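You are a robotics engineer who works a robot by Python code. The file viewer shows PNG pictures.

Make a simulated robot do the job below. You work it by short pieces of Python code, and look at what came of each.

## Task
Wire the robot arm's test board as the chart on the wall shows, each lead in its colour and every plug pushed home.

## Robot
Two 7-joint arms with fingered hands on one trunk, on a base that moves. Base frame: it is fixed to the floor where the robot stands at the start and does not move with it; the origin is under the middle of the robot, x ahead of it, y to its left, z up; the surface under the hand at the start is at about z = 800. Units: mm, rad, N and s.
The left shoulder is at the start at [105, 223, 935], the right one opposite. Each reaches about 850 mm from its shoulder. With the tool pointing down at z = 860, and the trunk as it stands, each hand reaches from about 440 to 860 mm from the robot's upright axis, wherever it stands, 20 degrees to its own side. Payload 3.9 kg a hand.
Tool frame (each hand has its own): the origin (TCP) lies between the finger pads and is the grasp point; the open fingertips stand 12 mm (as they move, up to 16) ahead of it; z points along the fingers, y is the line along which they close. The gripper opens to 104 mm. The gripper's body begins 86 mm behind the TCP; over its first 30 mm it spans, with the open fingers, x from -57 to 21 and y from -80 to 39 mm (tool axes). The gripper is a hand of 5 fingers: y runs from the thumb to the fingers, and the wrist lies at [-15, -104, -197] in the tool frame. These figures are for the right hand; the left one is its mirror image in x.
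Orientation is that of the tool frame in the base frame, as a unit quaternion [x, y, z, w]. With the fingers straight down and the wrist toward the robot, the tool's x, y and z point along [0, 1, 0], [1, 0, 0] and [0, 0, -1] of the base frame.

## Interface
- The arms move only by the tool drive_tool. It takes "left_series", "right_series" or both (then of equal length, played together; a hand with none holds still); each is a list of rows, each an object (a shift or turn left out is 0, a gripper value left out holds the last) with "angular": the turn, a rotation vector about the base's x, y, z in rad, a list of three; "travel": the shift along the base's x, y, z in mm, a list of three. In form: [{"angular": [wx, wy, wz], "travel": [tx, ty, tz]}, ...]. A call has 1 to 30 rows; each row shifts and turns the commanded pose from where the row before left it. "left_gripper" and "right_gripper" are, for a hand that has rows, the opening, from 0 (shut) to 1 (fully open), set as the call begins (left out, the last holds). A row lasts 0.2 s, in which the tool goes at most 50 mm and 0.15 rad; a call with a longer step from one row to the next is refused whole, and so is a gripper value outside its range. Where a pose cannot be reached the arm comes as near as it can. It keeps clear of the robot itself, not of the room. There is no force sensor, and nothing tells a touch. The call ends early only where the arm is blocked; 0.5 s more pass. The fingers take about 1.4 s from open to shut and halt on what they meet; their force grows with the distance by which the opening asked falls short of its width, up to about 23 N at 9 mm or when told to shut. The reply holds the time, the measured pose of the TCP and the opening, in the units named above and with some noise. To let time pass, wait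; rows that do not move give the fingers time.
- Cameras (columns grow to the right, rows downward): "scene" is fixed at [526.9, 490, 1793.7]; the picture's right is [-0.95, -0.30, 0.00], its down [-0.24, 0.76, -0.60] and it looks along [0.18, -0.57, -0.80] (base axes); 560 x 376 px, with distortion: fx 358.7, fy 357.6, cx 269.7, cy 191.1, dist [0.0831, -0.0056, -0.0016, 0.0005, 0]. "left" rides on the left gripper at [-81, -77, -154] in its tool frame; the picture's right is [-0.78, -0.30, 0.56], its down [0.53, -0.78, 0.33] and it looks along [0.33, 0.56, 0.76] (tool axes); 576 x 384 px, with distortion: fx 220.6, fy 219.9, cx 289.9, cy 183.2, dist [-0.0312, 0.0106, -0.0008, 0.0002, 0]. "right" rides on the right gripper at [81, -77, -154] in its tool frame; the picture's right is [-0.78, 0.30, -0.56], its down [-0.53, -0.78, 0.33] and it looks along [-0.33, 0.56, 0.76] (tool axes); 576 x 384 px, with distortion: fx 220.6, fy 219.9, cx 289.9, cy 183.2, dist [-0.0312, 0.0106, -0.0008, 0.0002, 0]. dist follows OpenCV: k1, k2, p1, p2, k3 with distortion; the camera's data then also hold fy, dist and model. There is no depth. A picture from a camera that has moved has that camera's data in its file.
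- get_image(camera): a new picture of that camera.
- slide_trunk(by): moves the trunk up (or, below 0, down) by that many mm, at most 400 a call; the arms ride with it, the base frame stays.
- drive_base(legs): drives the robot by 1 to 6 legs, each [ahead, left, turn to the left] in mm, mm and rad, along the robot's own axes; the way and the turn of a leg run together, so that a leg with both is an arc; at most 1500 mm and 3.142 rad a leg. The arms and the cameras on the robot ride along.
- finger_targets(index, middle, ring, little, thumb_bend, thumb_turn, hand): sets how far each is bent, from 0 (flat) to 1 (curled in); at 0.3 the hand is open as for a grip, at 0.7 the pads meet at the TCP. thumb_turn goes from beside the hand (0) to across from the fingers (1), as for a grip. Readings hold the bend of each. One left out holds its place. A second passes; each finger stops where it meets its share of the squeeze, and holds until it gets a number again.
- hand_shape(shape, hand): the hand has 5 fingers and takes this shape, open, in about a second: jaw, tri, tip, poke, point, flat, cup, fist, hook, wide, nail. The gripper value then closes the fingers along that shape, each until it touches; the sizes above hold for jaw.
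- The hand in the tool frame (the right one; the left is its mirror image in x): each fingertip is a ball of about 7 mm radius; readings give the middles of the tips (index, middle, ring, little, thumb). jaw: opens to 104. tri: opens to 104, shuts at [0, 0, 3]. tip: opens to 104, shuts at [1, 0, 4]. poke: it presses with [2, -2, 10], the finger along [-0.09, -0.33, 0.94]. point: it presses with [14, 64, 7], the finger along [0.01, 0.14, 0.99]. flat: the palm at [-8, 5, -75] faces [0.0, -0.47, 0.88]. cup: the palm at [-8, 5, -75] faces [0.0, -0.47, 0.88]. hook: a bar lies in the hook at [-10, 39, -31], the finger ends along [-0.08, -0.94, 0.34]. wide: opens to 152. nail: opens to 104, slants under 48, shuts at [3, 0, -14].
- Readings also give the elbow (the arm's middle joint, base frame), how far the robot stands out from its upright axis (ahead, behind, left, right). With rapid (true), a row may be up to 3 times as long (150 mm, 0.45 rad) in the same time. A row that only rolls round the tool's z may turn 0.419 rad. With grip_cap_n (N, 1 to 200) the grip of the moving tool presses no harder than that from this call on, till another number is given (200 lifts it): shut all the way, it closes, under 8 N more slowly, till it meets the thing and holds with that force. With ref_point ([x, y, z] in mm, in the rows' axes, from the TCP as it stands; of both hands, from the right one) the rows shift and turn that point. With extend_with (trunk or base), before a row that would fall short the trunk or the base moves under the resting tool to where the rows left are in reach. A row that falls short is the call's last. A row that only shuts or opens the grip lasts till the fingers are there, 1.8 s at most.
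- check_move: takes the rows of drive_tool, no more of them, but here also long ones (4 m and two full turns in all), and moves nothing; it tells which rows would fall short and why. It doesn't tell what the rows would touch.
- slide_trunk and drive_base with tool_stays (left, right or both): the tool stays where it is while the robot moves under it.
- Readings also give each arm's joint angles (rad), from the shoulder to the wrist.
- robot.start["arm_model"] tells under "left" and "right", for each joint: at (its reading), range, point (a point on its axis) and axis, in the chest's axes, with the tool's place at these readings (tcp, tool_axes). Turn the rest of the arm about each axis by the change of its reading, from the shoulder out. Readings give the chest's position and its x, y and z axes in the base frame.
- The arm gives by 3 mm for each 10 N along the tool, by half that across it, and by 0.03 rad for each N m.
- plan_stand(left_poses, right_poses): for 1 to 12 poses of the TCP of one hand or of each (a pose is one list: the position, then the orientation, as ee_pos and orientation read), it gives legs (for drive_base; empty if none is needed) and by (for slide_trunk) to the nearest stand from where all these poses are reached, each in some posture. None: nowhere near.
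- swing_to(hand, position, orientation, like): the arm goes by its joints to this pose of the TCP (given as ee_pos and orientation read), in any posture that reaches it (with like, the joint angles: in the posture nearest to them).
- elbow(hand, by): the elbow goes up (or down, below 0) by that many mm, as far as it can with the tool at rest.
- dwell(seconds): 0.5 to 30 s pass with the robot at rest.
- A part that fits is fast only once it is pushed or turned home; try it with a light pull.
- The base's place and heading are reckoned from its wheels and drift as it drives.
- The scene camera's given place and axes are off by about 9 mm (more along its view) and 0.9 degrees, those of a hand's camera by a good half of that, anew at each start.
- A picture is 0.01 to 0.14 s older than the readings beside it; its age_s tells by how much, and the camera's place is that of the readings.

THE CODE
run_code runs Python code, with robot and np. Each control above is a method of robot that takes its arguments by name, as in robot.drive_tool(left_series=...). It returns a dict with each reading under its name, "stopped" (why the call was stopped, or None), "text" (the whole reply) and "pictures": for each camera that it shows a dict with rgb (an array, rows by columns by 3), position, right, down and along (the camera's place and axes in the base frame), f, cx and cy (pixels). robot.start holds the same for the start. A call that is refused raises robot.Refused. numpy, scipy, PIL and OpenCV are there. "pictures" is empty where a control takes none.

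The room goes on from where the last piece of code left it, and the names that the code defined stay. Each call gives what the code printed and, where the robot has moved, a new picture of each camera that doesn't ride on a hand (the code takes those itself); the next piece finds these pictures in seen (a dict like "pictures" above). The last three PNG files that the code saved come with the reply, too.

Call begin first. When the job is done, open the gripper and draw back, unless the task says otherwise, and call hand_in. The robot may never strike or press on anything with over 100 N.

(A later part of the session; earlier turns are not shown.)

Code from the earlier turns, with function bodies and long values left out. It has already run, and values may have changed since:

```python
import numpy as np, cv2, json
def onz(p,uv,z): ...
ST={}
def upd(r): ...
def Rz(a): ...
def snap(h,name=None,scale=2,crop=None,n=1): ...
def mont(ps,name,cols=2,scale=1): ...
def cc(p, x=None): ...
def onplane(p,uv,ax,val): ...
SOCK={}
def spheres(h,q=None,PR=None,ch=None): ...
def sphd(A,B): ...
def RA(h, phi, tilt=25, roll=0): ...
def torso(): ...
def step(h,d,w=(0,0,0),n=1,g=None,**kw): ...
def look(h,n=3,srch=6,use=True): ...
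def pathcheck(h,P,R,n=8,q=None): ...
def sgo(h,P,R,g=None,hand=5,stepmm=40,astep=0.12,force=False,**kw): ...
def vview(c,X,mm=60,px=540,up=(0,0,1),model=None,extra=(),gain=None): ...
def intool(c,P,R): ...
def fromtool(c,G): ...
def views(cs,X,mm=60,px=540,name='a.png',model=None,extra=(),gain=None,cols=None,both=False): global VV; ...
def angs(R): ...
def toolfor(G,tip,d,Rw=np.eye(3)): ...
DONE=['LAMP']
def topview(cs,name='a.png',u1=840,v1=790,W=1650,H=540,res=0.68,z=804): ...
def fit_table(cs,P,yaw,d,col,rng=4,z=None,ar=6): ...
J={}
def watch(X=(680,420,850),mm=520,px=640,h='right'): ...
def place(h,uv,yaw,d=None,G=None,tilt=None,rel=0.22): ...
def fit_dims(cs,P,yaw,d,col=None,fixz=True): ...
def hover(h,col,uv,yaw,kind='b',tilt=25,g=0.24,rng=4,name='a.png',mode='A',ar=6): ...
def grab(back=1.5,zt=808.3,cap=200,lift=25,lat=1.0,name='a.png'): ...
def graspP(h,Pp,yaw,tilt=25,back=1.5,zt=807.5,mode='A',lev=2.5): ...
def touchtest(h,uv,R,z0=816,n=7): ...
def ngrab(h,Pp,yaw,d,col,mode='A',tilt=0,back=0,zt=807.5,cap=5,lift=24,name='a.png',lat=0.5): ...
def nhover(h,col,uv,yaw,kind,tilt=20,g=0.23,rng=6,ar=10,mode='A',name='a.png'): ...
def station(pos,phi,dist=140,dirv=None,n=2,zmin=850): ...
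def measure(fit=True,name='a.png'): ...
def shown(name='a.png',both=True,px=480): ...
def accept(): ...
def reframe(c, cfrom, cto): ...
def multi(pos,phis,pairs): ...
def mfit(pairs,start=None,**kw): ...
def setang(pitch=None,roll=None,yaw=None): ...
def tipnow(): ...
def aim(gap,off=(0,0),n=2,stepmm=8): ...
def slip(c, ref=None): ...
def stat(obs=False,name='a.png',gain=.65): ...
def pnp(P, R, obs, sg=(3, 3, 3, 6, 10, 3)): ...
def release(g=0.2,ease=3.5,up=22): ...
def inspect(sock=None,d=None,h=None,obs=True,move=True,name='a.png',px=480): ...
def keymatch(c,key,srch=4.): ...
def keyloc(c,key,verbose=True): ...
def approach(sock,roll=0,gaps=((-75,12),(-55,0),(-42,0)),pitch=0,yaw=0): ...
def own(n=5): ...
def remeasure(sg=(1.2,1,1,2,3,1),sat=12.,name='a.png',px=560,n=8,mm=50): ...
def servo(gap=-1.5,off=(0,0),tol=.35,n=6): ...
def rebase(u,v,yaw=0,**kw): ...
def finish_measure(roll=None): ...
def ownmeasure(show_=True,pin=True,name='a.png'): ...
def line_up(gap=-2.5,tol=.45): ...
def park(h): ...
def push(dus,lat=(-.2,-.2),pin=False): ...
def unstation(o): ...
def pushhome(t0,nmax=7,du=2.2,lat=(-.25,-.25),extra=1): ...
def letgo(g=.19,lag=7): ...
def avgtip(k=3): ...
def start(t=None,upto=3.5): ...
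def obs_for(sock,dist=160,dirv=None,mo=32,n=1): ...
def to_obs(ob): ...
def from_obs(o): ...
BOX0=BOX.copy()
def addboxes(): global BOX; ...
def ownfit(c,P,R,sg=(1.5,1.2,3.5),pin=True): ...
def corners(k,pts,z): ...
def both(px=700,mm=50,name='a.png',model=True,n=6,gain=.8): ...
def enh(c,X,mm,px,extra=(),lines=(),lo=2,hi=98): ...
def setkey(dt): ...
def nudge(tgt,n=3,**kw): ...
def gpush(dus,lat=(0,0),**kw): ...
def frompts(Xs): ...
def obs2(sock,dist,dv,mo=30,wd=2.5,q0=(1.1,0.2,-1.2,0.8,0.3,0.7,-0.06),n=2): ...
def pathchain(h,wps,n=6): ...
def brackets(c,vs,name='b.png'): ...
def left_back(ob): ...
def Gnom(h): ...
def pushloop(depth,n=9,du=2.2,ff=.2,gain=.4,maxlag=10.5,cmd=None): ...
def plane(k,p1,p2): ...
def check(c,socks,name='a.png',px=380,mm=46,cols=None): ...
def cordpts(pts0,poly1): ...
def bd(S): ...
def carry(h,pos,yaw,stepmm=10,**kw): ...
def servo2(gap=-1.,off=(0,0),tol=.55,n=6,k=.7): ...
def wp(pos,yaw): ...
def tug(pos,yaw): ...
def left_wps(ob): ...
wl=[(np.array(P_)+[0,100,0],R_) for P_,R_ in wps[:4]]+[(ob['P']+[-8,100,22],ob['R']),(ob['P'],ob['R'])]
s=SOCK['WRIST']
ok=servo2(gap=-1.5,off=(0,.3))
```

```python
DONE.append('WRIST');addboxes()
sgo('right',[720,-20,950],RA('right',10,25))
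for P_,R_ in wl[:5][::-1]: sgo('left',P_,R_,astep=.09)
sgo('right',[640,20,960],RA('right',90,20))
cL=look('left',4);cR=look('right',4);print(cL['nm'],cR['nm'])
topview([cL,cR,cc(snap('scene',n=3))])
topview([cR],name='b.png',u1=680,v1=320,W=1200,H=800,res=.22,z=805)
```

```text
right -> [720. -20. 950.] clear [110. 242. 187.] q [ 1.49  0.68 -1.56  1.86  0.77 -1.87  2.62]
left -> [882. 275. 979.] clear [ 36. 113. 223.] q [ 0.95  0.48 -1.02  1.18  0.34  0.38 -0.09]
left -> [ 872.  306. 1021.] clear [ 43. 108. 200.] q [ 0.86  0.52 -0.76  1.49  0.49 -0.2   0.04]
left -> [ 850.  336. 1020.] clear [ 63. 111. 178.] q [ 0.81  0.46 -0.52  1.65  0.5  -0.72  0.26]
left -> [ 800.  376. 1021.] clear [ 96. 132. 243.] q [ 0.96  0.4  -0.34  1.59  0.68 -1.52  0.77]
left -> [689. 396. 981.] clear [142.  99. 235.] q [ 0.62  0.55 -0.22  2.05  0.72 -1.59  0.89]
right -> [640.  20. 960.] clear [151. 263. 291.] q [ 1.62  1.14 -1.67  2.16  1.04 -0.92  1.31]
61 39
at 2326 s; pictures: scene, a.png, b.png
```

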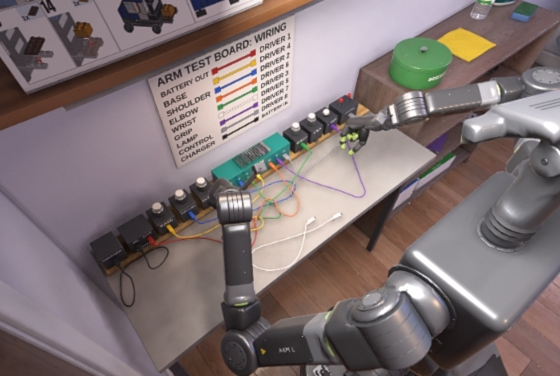

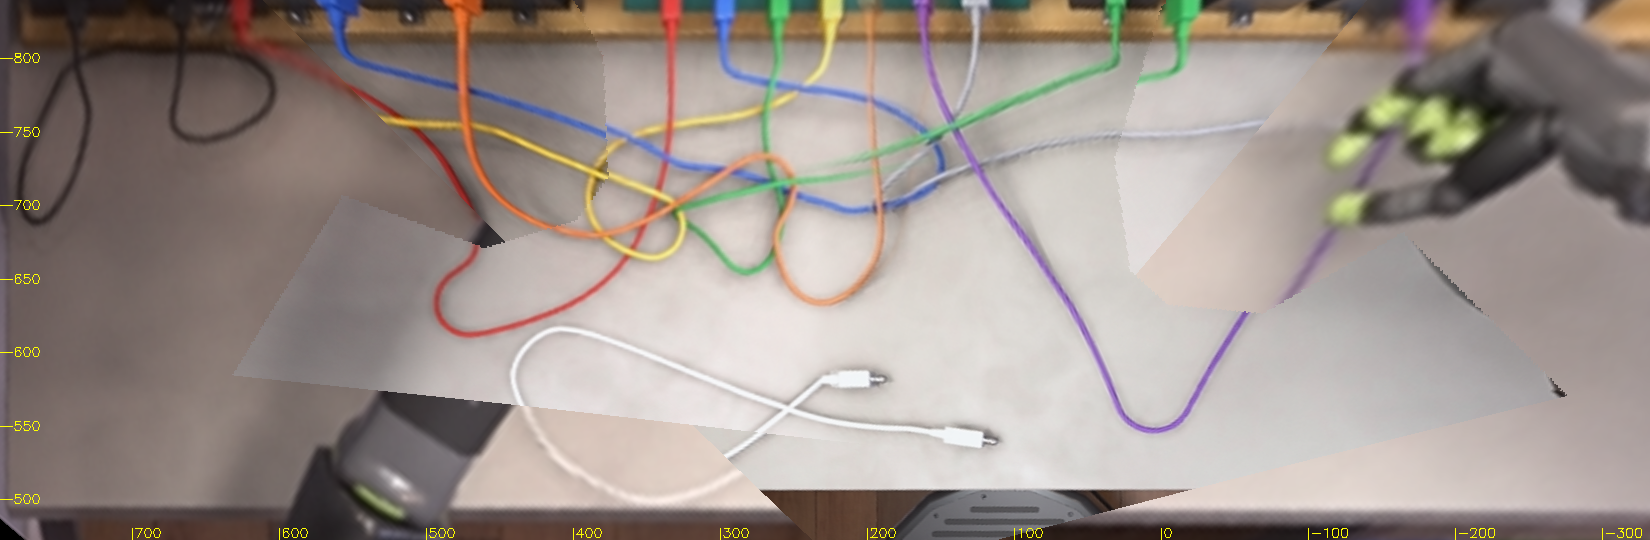

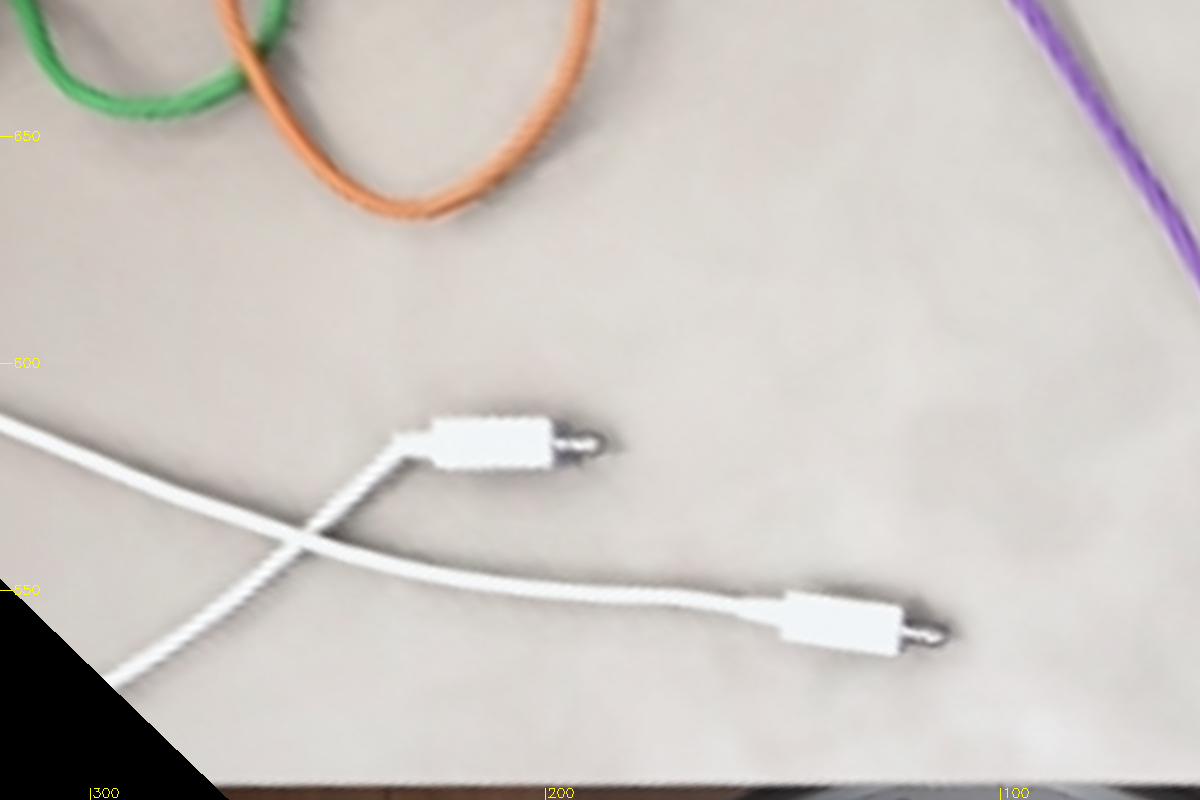

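```python
sgo('right',[670,-150,980],RA('right',60,28))
P,R=graspP('left',[543,135,805.1],-97,10);ax=Rz(-97)[:,0]
Gl=intool(dict(Pt=P,Rt=R),np.array([543,135,808.]),Rz(-97))
def wpl(pos,yaw): R_=Rz(yaw)@Gl[1].T;return (np.array(pos,float)-R_@Gl[0],R_)
wps=[([600,260,930],RA('left',-90,15)),(P-ax*40+[0,0,65],R),(P,R),wpl((543,135,850),-97),wpl((600,110,850),-160),wpl((625,125,840),-215),wpl((625,135,808),-215)]
for k in range(1,len(wps)+1):
    o,q=pathchain('left',wps[:k],n=4);print(o[-1],q,sphd(spheres('left',q)[:-2],torso()).min().round())
```

```text
right -> [ 670. -152.  980.] clear [156. 270. 441.] q [ 1.56  1.46 -1.57  2.04  1.05 -0.88  1.46]
[  0. 120. 100. 293.] [ 0.73  0.46 -0.79  2.25  0.48 -1.74  1.15] 157.0
[  0.  65.  90. 256.] [ 0.8   0.33 -1.2   2.21  0.26 -1.72  1.31] 111.0
[  0.  -0.  77. 252.] [ 0.72  0.25 -1.33  2.03  0.11 -1.58  1.36] 104.0
[  0.  10.  78. 234.] [ 0.78  0.22 -1.27  2.1   0.18 -1.69  1.34] 108.0
[  0.  42.  91. 220.] [ 1.04  0.29 -1.22  1.62  1.21 -1.06 -0.02] 216.0
[  0.  32. 138. 214.] [ 1.19 -0.05 -1.18  0.84  1.7  -1.58 -1.32] 190.0
[  0.  -0. 125. 218.] [ 1.15 -0.04 -1.19  0.8   1.68 -1.56 -1.38] 185.0
at 2329 s; pictures: scene
```

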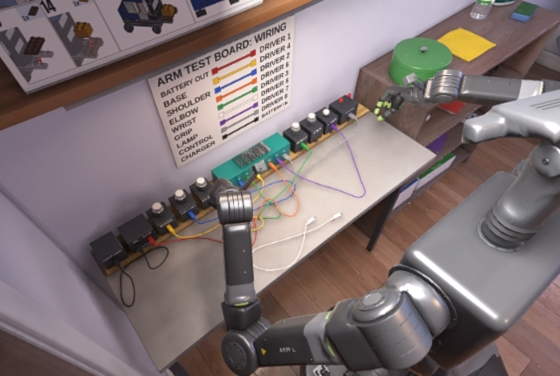

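```python
sgo('left',*wps[0])
hover('left','white',(542.8,135),-97,rng=3,g=.2,tilt=10,ar=4)
```

```text
left -> [600. 260. 929.] clear [120.  88. 293.] q [ 0.64  0.36 -0.67  2.25  0.4  -1.8   1.02]
left -> [549. 175. 876.] clear [ 66.  80. 254.] q [ 0.58  0.21 -0.99  2.21  0.11 -1.77  1.05]
plug [544.2 134.1] yaw -96.6 score 0.42
matches 44 30 bias [-1.1  0.2  0.5] clear [ 28.  87. 265.]
at 2334 s; pictures: scene, a.png
```

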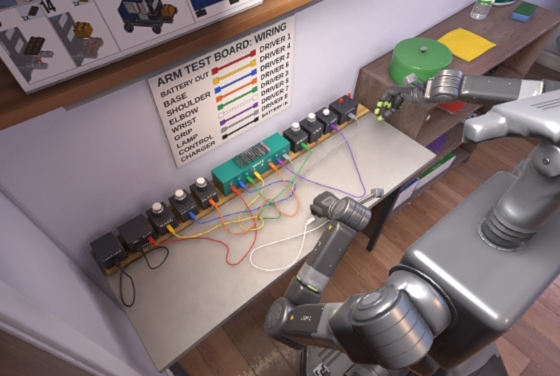

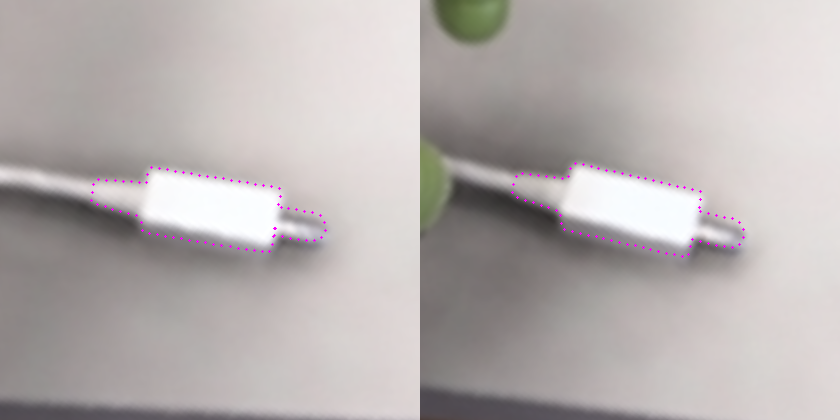

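```python
grab(back=2,zt=808,lat=0,name='b.png')
assert ST['left_width']>2
carry('left',(560,135,880),-100)
carry('left',(660,100,885),-150)
cR=look('right',3,use=False)
mont([vview(cR,(620,200,820),420,700),vview(cc(snap('scene',n=3)),(620,250,820),520,700)],'a.png',2)
```

```text
tips [[561.8, 135.0, 811.3], [528.4, 138.3, 810.1]]
width 6.1 [-2.4, 9.3, 3.8] [0.1, -10.8, 3.6]
left -> [559. 136. 889.] clear [ 76.  73. 220.] q [ 0.63  0.11 -1.01  2.11  0.12 -1.76  1.03]
left -> [660. 102. 893.] clear [ 83. 107. 210.] q [ 0.93  0.11 -0.87  1.5   0.98 -1.29 -0.01]
at 2345 s; pictures: scene, b.png, a.png
```

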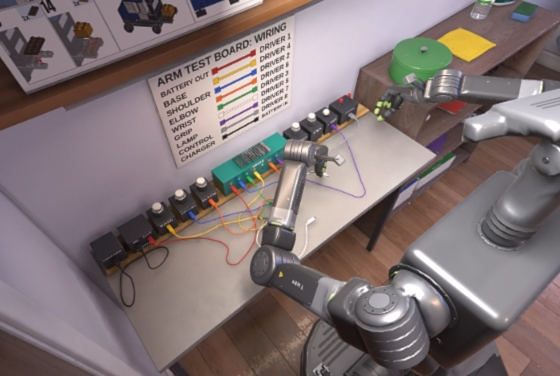

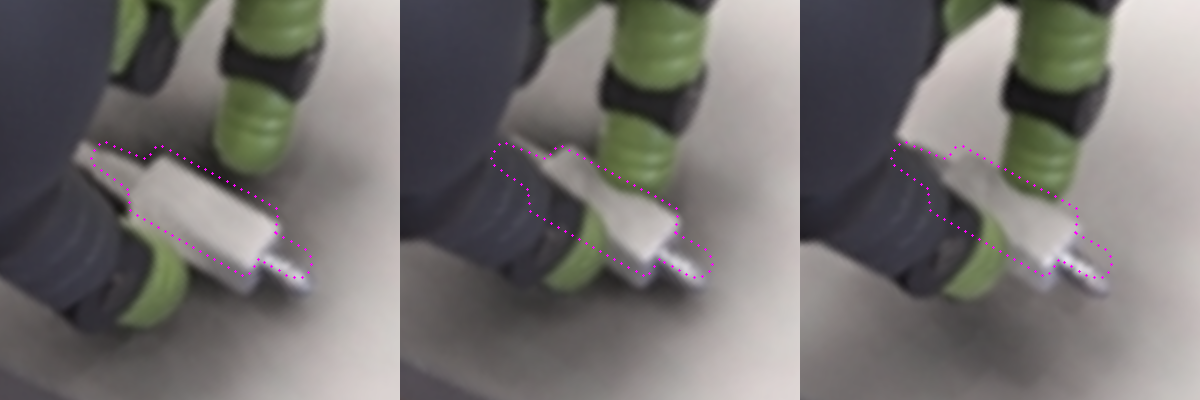

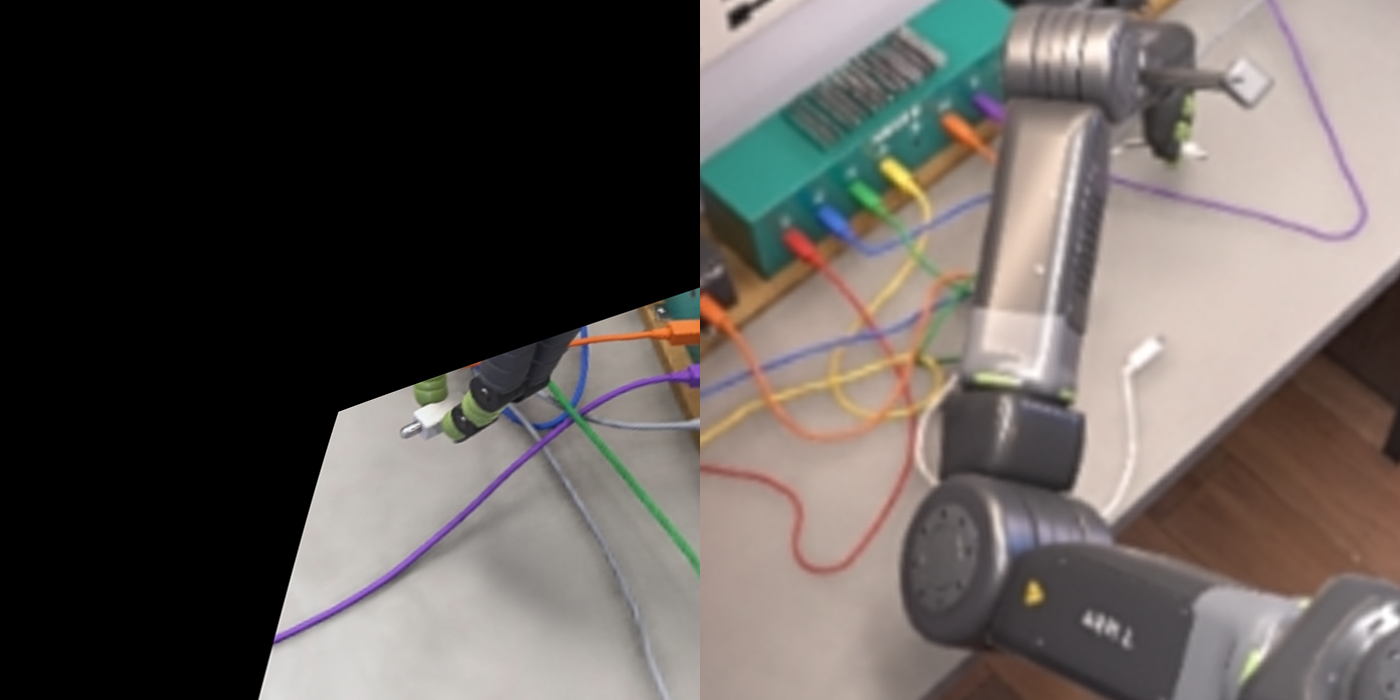

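```python
carry('left',(660,105,860),-195)
carry('left',(620,130,835),-198)
place('left',(612,135),-198)
sgo('left',[650,260,930],RA('left',-130,15))
sgo('left',[690,396,980],RA('left',-80,28))
rebase(187,130)
cL=look('left',4);cR=look('right',4);print(cL['nm'],cR['nm'])
topview([cL,cR,cc(snap('scene',n=3))])
```

```text
left -> [661. 106. 867.] clear [ 57. 157. 204.] q [ 1.16 -0.04 -1.    0.9   1.53 -1.48 -1.01]
left -> [621. 130. 842.] clear [ 32. 131. 233.] q [ 1.04  0.08 -1.01  1.15  1.51 -1.48 -0.96]
left -> [612. 135. 836.] clear [ 25. 125. 239.] q [ 1.01  0.11 -1.01  1.19  1.51 -1.47 -0.96]
left -> [649. 261. 930.] clear [120.  97. 349.] q [ 0.92  0.57 -0.8   1.86  1.12 -1.32  0.35]
left -> [691. 396. 981.] clear [141.  27. 441.] q [ 0.74  0.82 -0.51  2.04  0.87 -1.36  1.1 ]
reloc [65, 25] shift [0.096 1.795] mrad 0.9 med 0.04
base [179.616 131.223  -0.149]
clear [142.  99. 440.] [128. 235. 440.]
65 24
at 2364 s; pictures: scene, a.png
```

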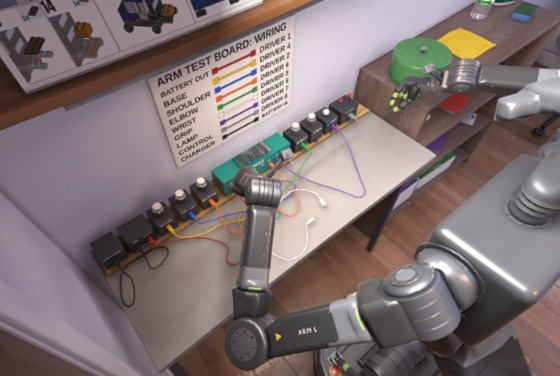

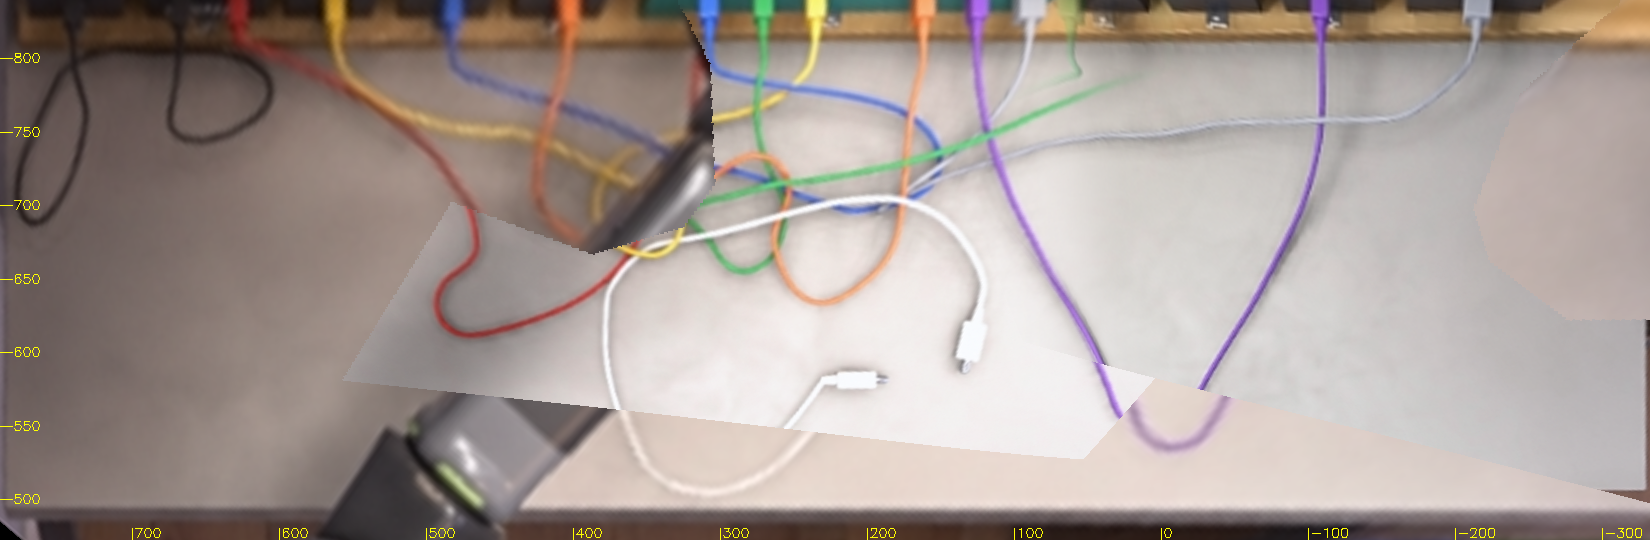

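```python
cS=cc(snap('scene',n=2));X=onplane(cS,(360.8,69.5),0,930.);print('shelf back corner',X.round(), 'front',onz(cS,(427.5,111.2),X[2]).round())
P,R=graspP('right',[610,131,805.1],168,25);ax=Rz(168)[:,0]
G=Gnom('right')
wps=[([660,-80,970],RA('right',90,25)),([660,40,930],RA('right',135,25)),(P-ax*40+[0,0,65],R),(P,R)]
for k in range(1,len(wps)+1):
    o,q=pathchain('right',wps[:k],n=4);print(o[-1],q)
sgo('right',*wps[0]);sgo('right',*wps[1])
hover('right','white',(610,131),168,rng=5,g=.2,ar=5)
```

```text
shelf back corner [ 930. -399.  909.] front [ 607. -393.  909.]
[  0. 150. 237. 331.] [ 1.56  1.2  -1.59  2.04  1.22 -0.81  1.11]
[  0. 114. 199. 255.] [ 1.41  0.81 -1.49  1.65  1.85 -0.86  0.03]
[  0.  65. 162. 161.] [ 1.3   0.42 -1.42  1.21  2.05 -1.16 -0.64]
[  0.  -0. 139. 161.] [ 1.18  0.45 -1.47  1.3   1.99 -1.03 -0.65]
right -> [659. -80. 969.] clear [154. 242. 330.] q [ 1.56  1.21 -1.59  2.05  1.2  -0.81  1.14]
right -> [658.  41. 929.] clear [116. 200. 256.] q [ 1.44  0.83 -1.53  1.67  1.86 -0.83  0.04]
right -> [652. 121. 875.] clear [ 64. 162. 163.] q [ 1.31  0.44 -1.45  1.23  2.08 -1.14 -0.65]
plug [608.1 133.5] yaw 165.3 score 0.51
matches 26 26 bias [ 0.2 -0.1 -0.6] clear [ 30. 152. 166.]
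at 2373 s; pictures: scene, a.png
```

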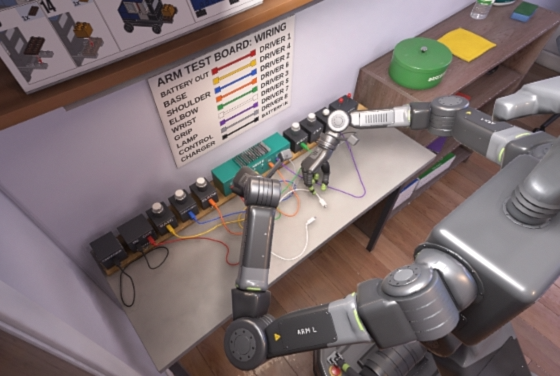

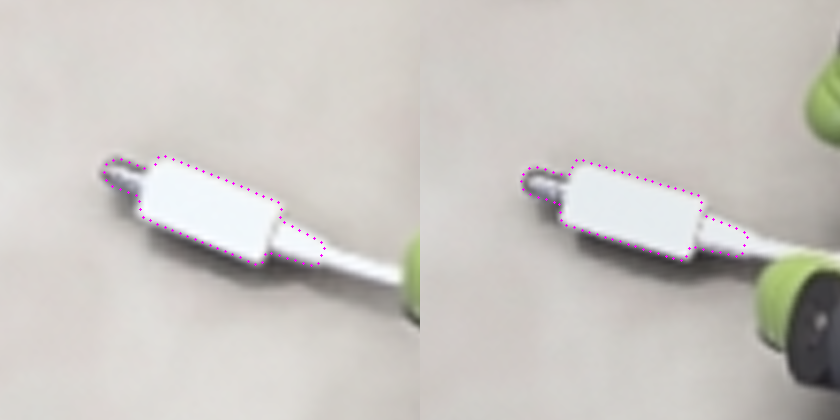

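```python
BOX0=np.r_[BOX0,[[590,935,-1300,-380,0,920],[640,920,-720,-430,920,1040]]];addboxes()
J['yaw']=165.8
grab(back=2.5,zt=807.5,lat=0)
```

```text
tips [[615.4, 149.5, 810.7], [607.3, 115.6, 809.7]]
width 8.6 [1.8, 9.5, 3.7] [1.0, -10.8, 2.1]
at 2379 s; pictures: scene, a.png
```

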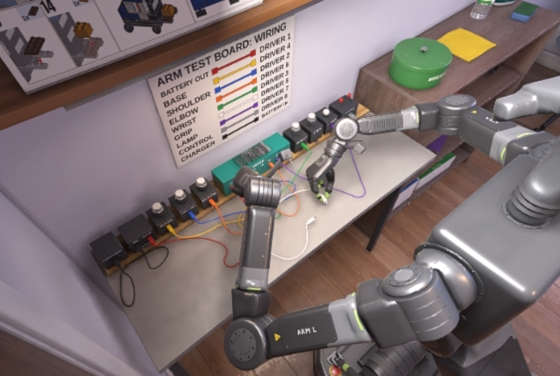

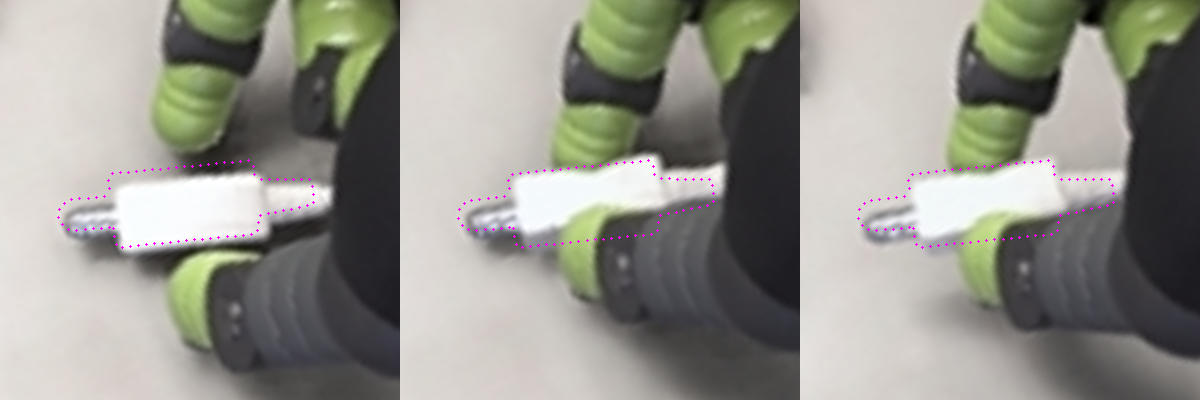

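```python
carry('right',(625,130,880),160)
carry('right',(650,100,885),100)
carry('right',(680,40,885),40)
carry('right',(715,-20,878),8)
carry('right',(738,-41,870),0)
print(ST['right_width'])
ob=obs2('GRIP',200,[-.45,.85,.3],wd=1.3,q0=[0.88,0.36,-0.98,1.17,0.33,0.33,-0.21],mo=36)
cL=look('left',3,use=False);cR=look('right',3)
mont([vview(cL,(680,150,820),420,640),vview(cc(snap('scene',n=3)),(680,200,830),560,640),vview(cR,cR['Pt']+cR['Rt']@[0,0,5],70,640,model=(*fromtool(cR,J['G']),J['d']))],'a.png',3)
```

```text
right -> [629. 128. 885.] clear [ 75. 177. 161.] q [ 1.33  0.54 -1.5   1.47  2.   -0.96 -0.4 ]
right -> [650.  94. 891.] clear [ 81. 177. 193.] q [ 1.34  0.76 -1.6   2.    0.73 -0.84  1.48]
right -> [675.  36. 891.] clear [ 81. 161. 168.] q [ 1.2   0.54 -1.47  2.02  0.41 -1.79  2.36]
right -> [710. -21. 883.] clear [ 75. 178. 177.] q [ 1.24  0.44 -1.46  1.72  0.54 -2.01  2.68]
right -> [734. -41. 877.] clear [ 68. 183. 186.] q [ 1.24  0.4  -1.43  1.57  0.54 -2.01  2.7 ]
7.5
holder {'ik': np.float64(0.03), 'hand': np.float64(6.35), 'arm': np.float64(155.71), 'oth': np.float64(188.59), 'q': array([ 1.4 ,  0.24, -1.7 ,  1.12,  0.74, -1.68,  2.68])}
cost 1.3 D 236 env 29 oth 35 q [ 0.89  0.22 -0.88  1.14  0.92  0.01 -0.77] P [888. 120. 944.] cam [702. 151. 913.] uv [515.  60.]
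cost 4.6 D 268 env 37 oth 35 q [ 0.89  0.34 -0.97  1.16  0.34  0.31 -0.21] P [868. 141. 965.] cam [700. 194. 893.] uv [516.  59.]
at 2393 s; pictures: scene, a.png
```

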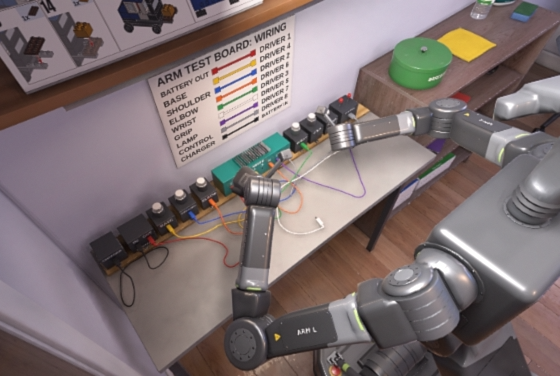

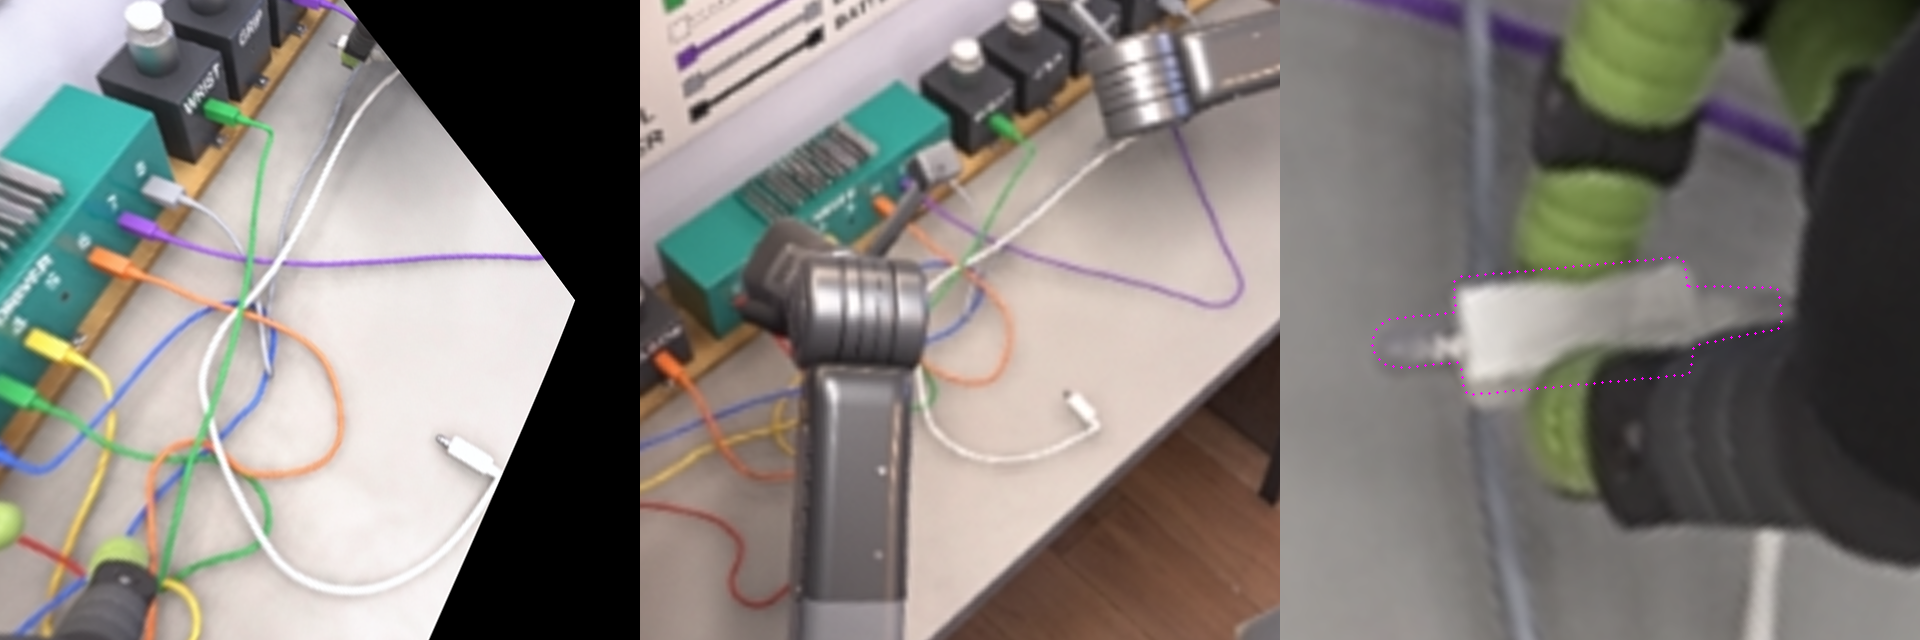

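```python
ob['P']=ob['P']+[-18,12,6]
wps=left_wps(ob)
wl=[(np.array(P_)+[0,100,0],R_) for P_,R_ in wps[:4]]+[(ob['P']+[-5,100,30],ob['R']),(ob['P'],ob['R'])]
for k in range(1,len(wl)+1):
    o,q=pathchain('left',wl[:k],n=4);print(np.round(wl[k-1][0]),o[-1],q)
assert o[:,1].min()>15 and o[:,2].min()>20 and o[:,3].min()>25
for P_,R_ in wl: sgo('left',P_,R_,astep=.09)
for gp in(-10,13):
    P_,R_=toolfor(J['G'],SOCK['GRIP']+[gp,0,0],J['d']);print(gp,{k:np.round(v,1) for k,v in pathcheck('right',P_,R_).items()})
```

```text
[690. 353. 980.] [  0. 139.  85. 192.] [ 0.72  0.87 -0.47  2.    0.94 -1.32  1.03]
[ 800.  333. 1020.] [  0.  94. 100. 210.] [ 1.05  0.62 -0.58  1.55  0.9  -1.35  0.86]
[ 850.  293. 1020.] [  0.  61. 150. 129.] [ 0.97  0.61 -0.72  1.6   0.63 -0.76  0.43]
[ 872.  263. 1020.] [  0.  42. 153. 110.] [ 0.98  0.6  -0.84  1.51  0.55 -0.4   0.19]
[865. 232. 980.] [  0.  45. 139. 111.] [ 0.91  0.58 -0.96  1.41  0.38  0.    0.01]
[870. 132. 950.] [ 0. 29. 96. 74.] [ 0.83  0.28 -0.84  1.27  0.24 -0.05 -0.1 ]
left -> [690. 351. 978.] clear [140.  85. 208.] q [ 0.72  0.87 -0.47  2.02  0.92 -1.32  1.04]
left -> [ 798.  333. 1022.] clear [ 98. 148. 223.] q [ 1.05  0.62 -0.57  1.57  0.9  -1.36  0.86]
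left -> [ 851.  294. 1019.] clear [ 61. 153. 130.] q [ 0.95  0.61 -0.7   1.6   0.63 -0.77  0.42]
left -> [ 872.  262. 1020.] clear [ 44. 150. 110.] q [ 0.96  0.59 -0.81  1.53  0.56 -0.42  0.17]
left -> [865. 233. 980.] clear [ 54. 139. 137.] q [ 0.91  0.59 -0.95  1.42  0.42  0.   -0.03]
left -> [871. 133. 949.] clear [29. 95. 74.] q [ 0.83  0.28 -0.84  1.28  0.28 -0.06 -0.14]
-10 {'ik': np.float64(0.0), 'hand': np.float64(28.3), 'arm': np.float64(167.1), 'oth': np.float64(44.9), 'q': array([ 1.4,  0.3, -1.7,  1.3,  0.7, -1.7,  2.7])}
13 {'ik': np.float64(0.0), 'hand': np.float64(5.3), 'arm': np.float64(154.7), 'oth': np.float64(31.7), 'q': array([ 1.4,  0.2, -1.7,  1.1,  0.7, -1.7,  2.7])}
at 2404 s; pictures: scene
```

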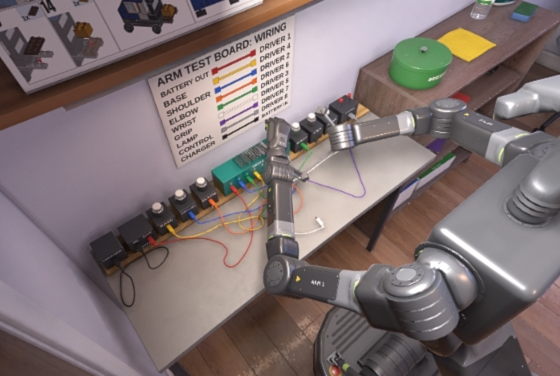

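```python
approach('GRIP',gaps=((-65,22),(-55,20),(-42,16)))
aim(-14,off=(0,8),n=1); aim(-11,off=(0,1),n=1);upd(robot.dwell(seconds=.5))
remeasure(sg=(2,2,1.5,6,6,3),mm=60,px=760)
brackets(J['cH'],[-41.35])
```

```text
right -> [734. -41. 874.] clear [ 66. 182.  73.] q [ 1.23  0.4  -1.43  1.57  0.54 -2.01  2.7 ]
gap -65 matches 12 bias [-1.5 -1.2 -0.9]
gap -55 matches 10 bias [-1.2 -0.7  0.6]
gap -42 matches 8 bias None
tip [-14.3   0.3   5.9]
tip [-11.5   0.2   0.5]
keyloc 9 shift [-0.02 -0.33  1.04] res [0.12 0.64]
fit6 d [-0.3  1.3  0.7  1.8 -0.9 -2.2] scores [0.422 0.422 0.422]
matches 28 0 tip-sock [-11.78   1.66   2.13] [ 1.7 -0.7 -2.1] w 8.3
at 2409 s; pictures: scene, a.png, b.png
```

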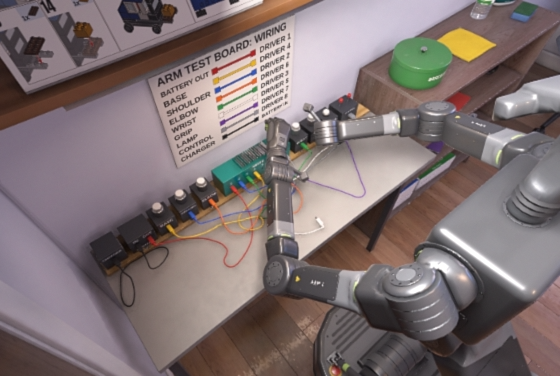

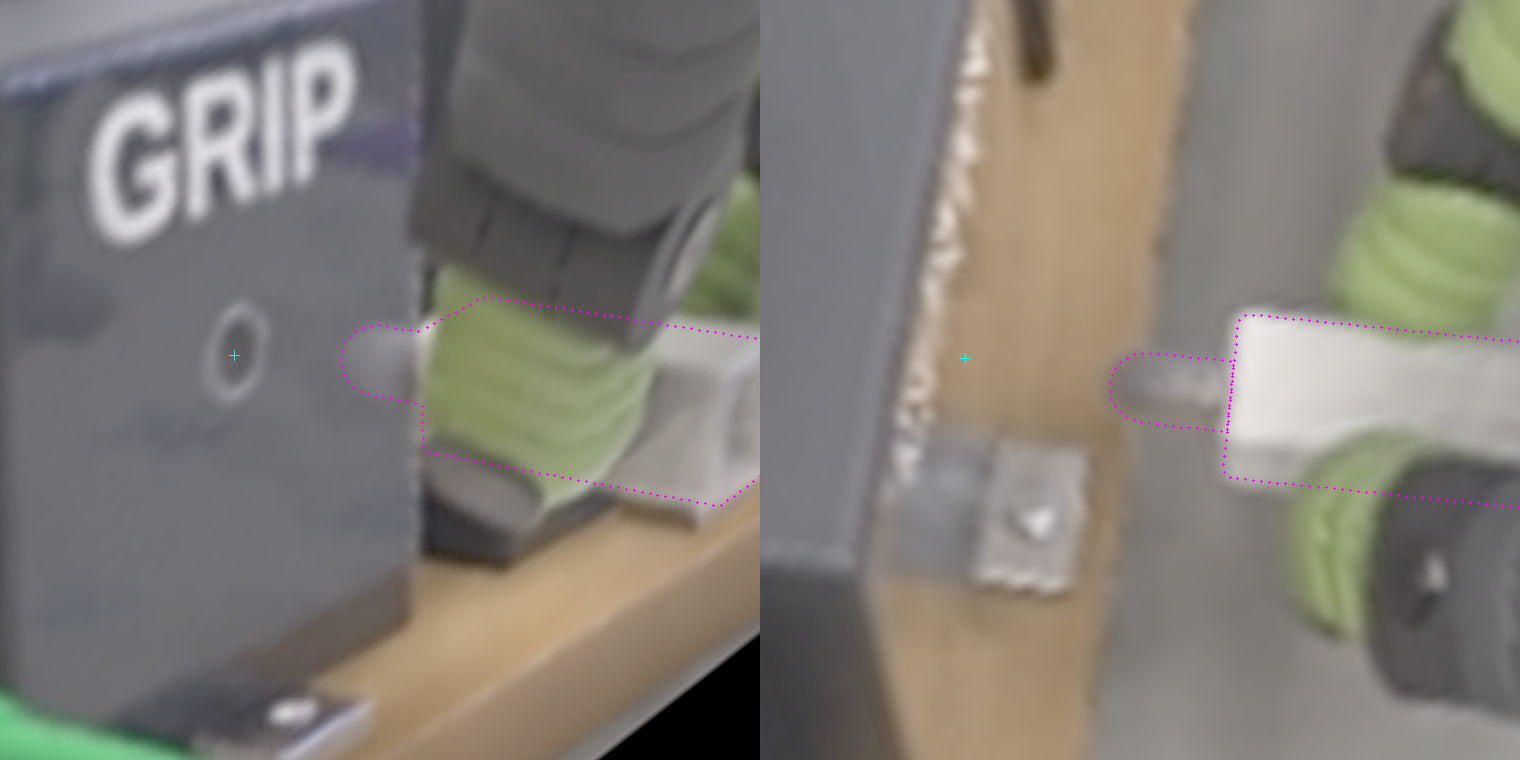

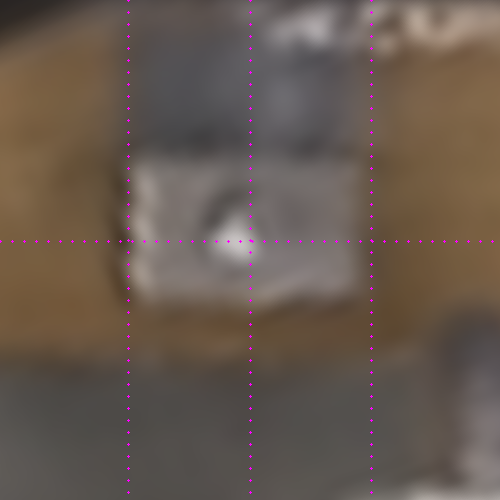

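```python
accept();setkey([0,0,0]);s=SOCK['GRIP']
aim(-7,off=(0,.5),n=1);upd(robot.dwell(seconds=.5));remeasure(sg=(1.5,1.2,1.2,3,3,2))
ok=servo2(gap=-1.5,off=(0,.4));print(ok)
views([J['cO'],J['cH']],s+[-14,0,0],mm=50,px=600,model=(J['Pf'],J['Rf'],J['d'],(255,0,255)),extra=[s],gain=.9,both=True)
brackets(J['cH'],[-41.35])
```

```text
tip [-6.5  0.8  1.4]
keyloc 13 shift [-0.54  0.25  0.36] res [0.13 1.23]
fit6 d [ 0.3 -0.  -0.   0.1 -0.  -1.3] scores [0.436 0.436 0.436]
matches 29 0 tip-sock [-7.18 -0.2   1.58] [-0.  -0.1 -1.4] w 8.3
err [ 5.68  0.2  -1.18] [-0.  -0.1 -1.4] [-0.5  0.2  0.4]
err [ 1.8  -0.06 -0.41] [ 0.5  0.3 -1.4] [-0.2 -0.7 -0.1]
err [0.06 0.29 0.27] [ 0.8  0.7 -1.4] [-1.4 -0.1  0.2]
True
at 2412 s; pictures: scene, a.png, b.png
```

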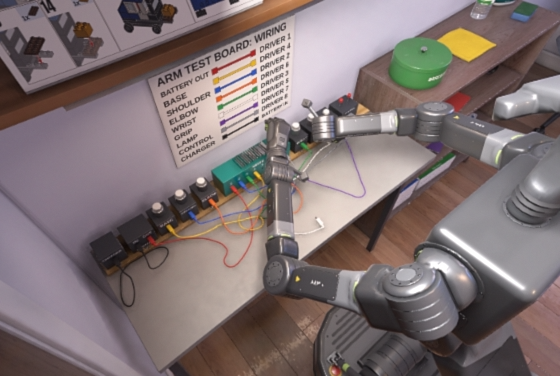

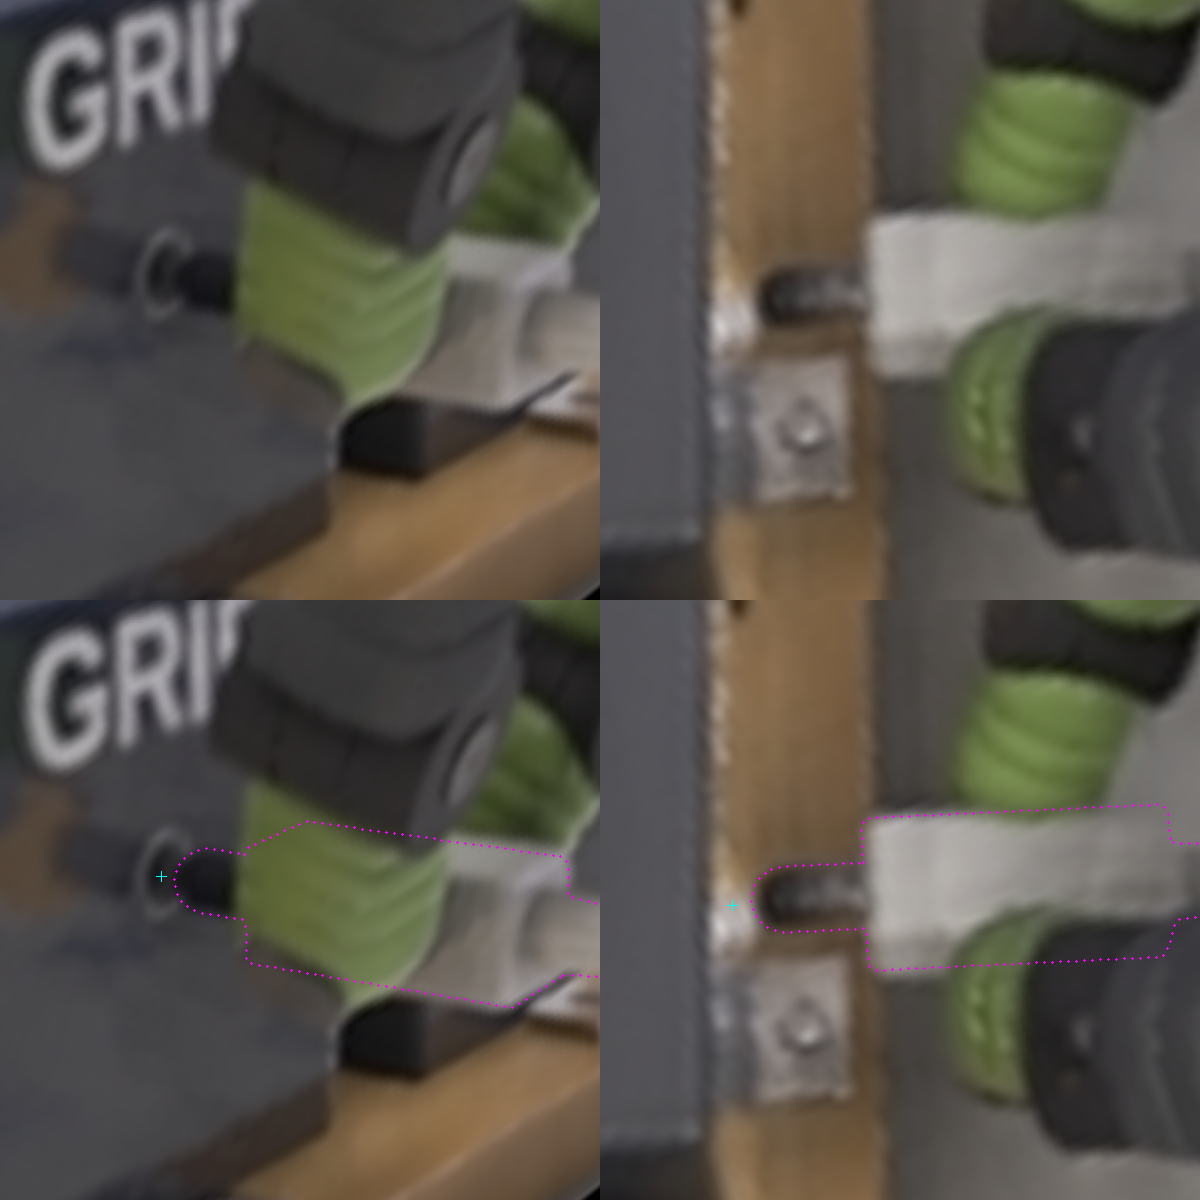

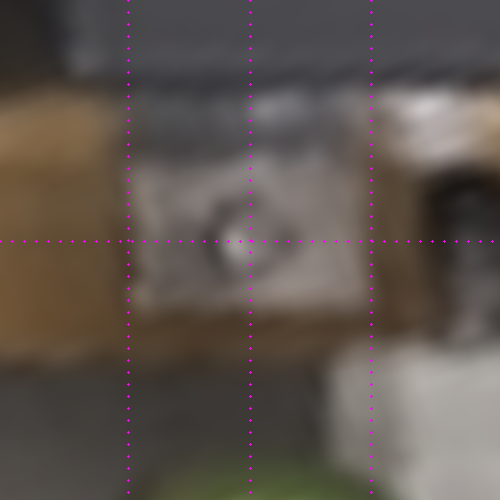

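```python
step('right',[0,.2,.4],n=1)
t=pushloop(9.5,n=10,gain=.2)
```

```text
depth [0.36 0.23 0.51] [ 1.3  2.1 -1.5] tips u [-23.3 -22.6] w 7.9 lag 0.3
depth [0.97 0.43 0.29] [ 1.1  1.7 -1.5] tips u [-23.7 -21.9] w 7.5 lag 1.9
depth [ 1.92 -0.21 -0.05] [ 1.2  2.5 -1.7] tips u [-21.1 -20.9] w 6.7 lag 3.1
depth [ 3.54 -0.01  0.41] [ 1.8  1.5 -1.6] tips u [-19.  -18.8] w 6.6 lag 3.7
depth [ 4.15  0.05 -0.08] [ 2.   1.7 -1.7] tips u [-18. -18.] w 6.7 lag 5.3
depth [ 7.81  0.32 -0.6 ] [ 1.4  1.2 -1.7] tips u [-15.1 -13.6] w 6.7 lag 3.8
depth [ 8.73  0.05 -1.14] [ 1.   1.3 -1.7] tips u [-13.9 -14.1] w 6.7 lag 5.1
depth [ 8.62 -0.16 -1.38] [ 1.3  2.  -1.8] tips u [-13.1 -13.4] w 6.9 lag 7.4
at 2424 s; pictures: scene, a.png
```

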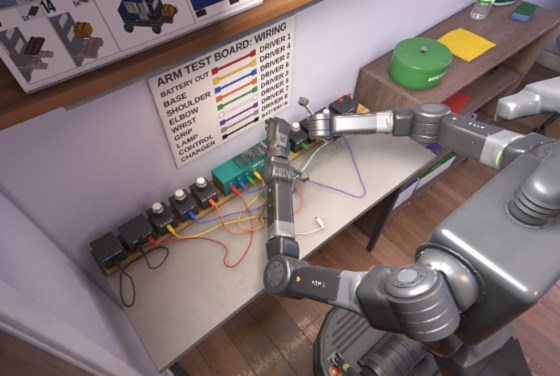

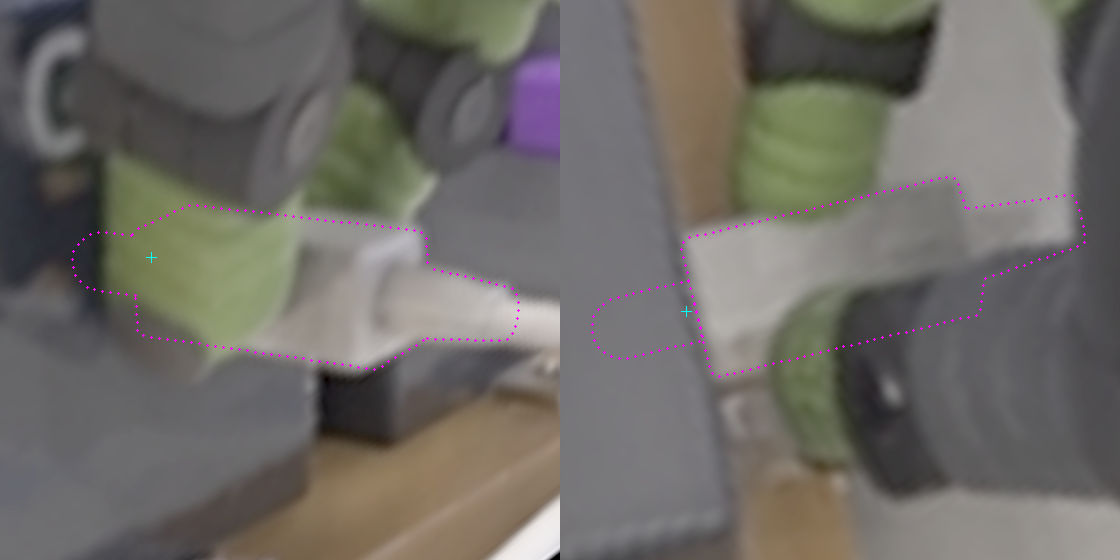

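```python
gpush([1.2],name='b.png',px=480)
letgo(g=.17,lag=8.3)
cs=inspect(obs=True)
```

```text
keyloc 11 shift [ 0.43  0.89 -0.1 ] res [0.1  0.88]
matches 24 0 tip-sock [ 9.66 -0.05 -1.09] [ 1.   1.6 -1.8] w 6.9 tips u [-13.  -13.2]
[30, 0]
at 2431 s; pictures: scene, b.png, a.png
```

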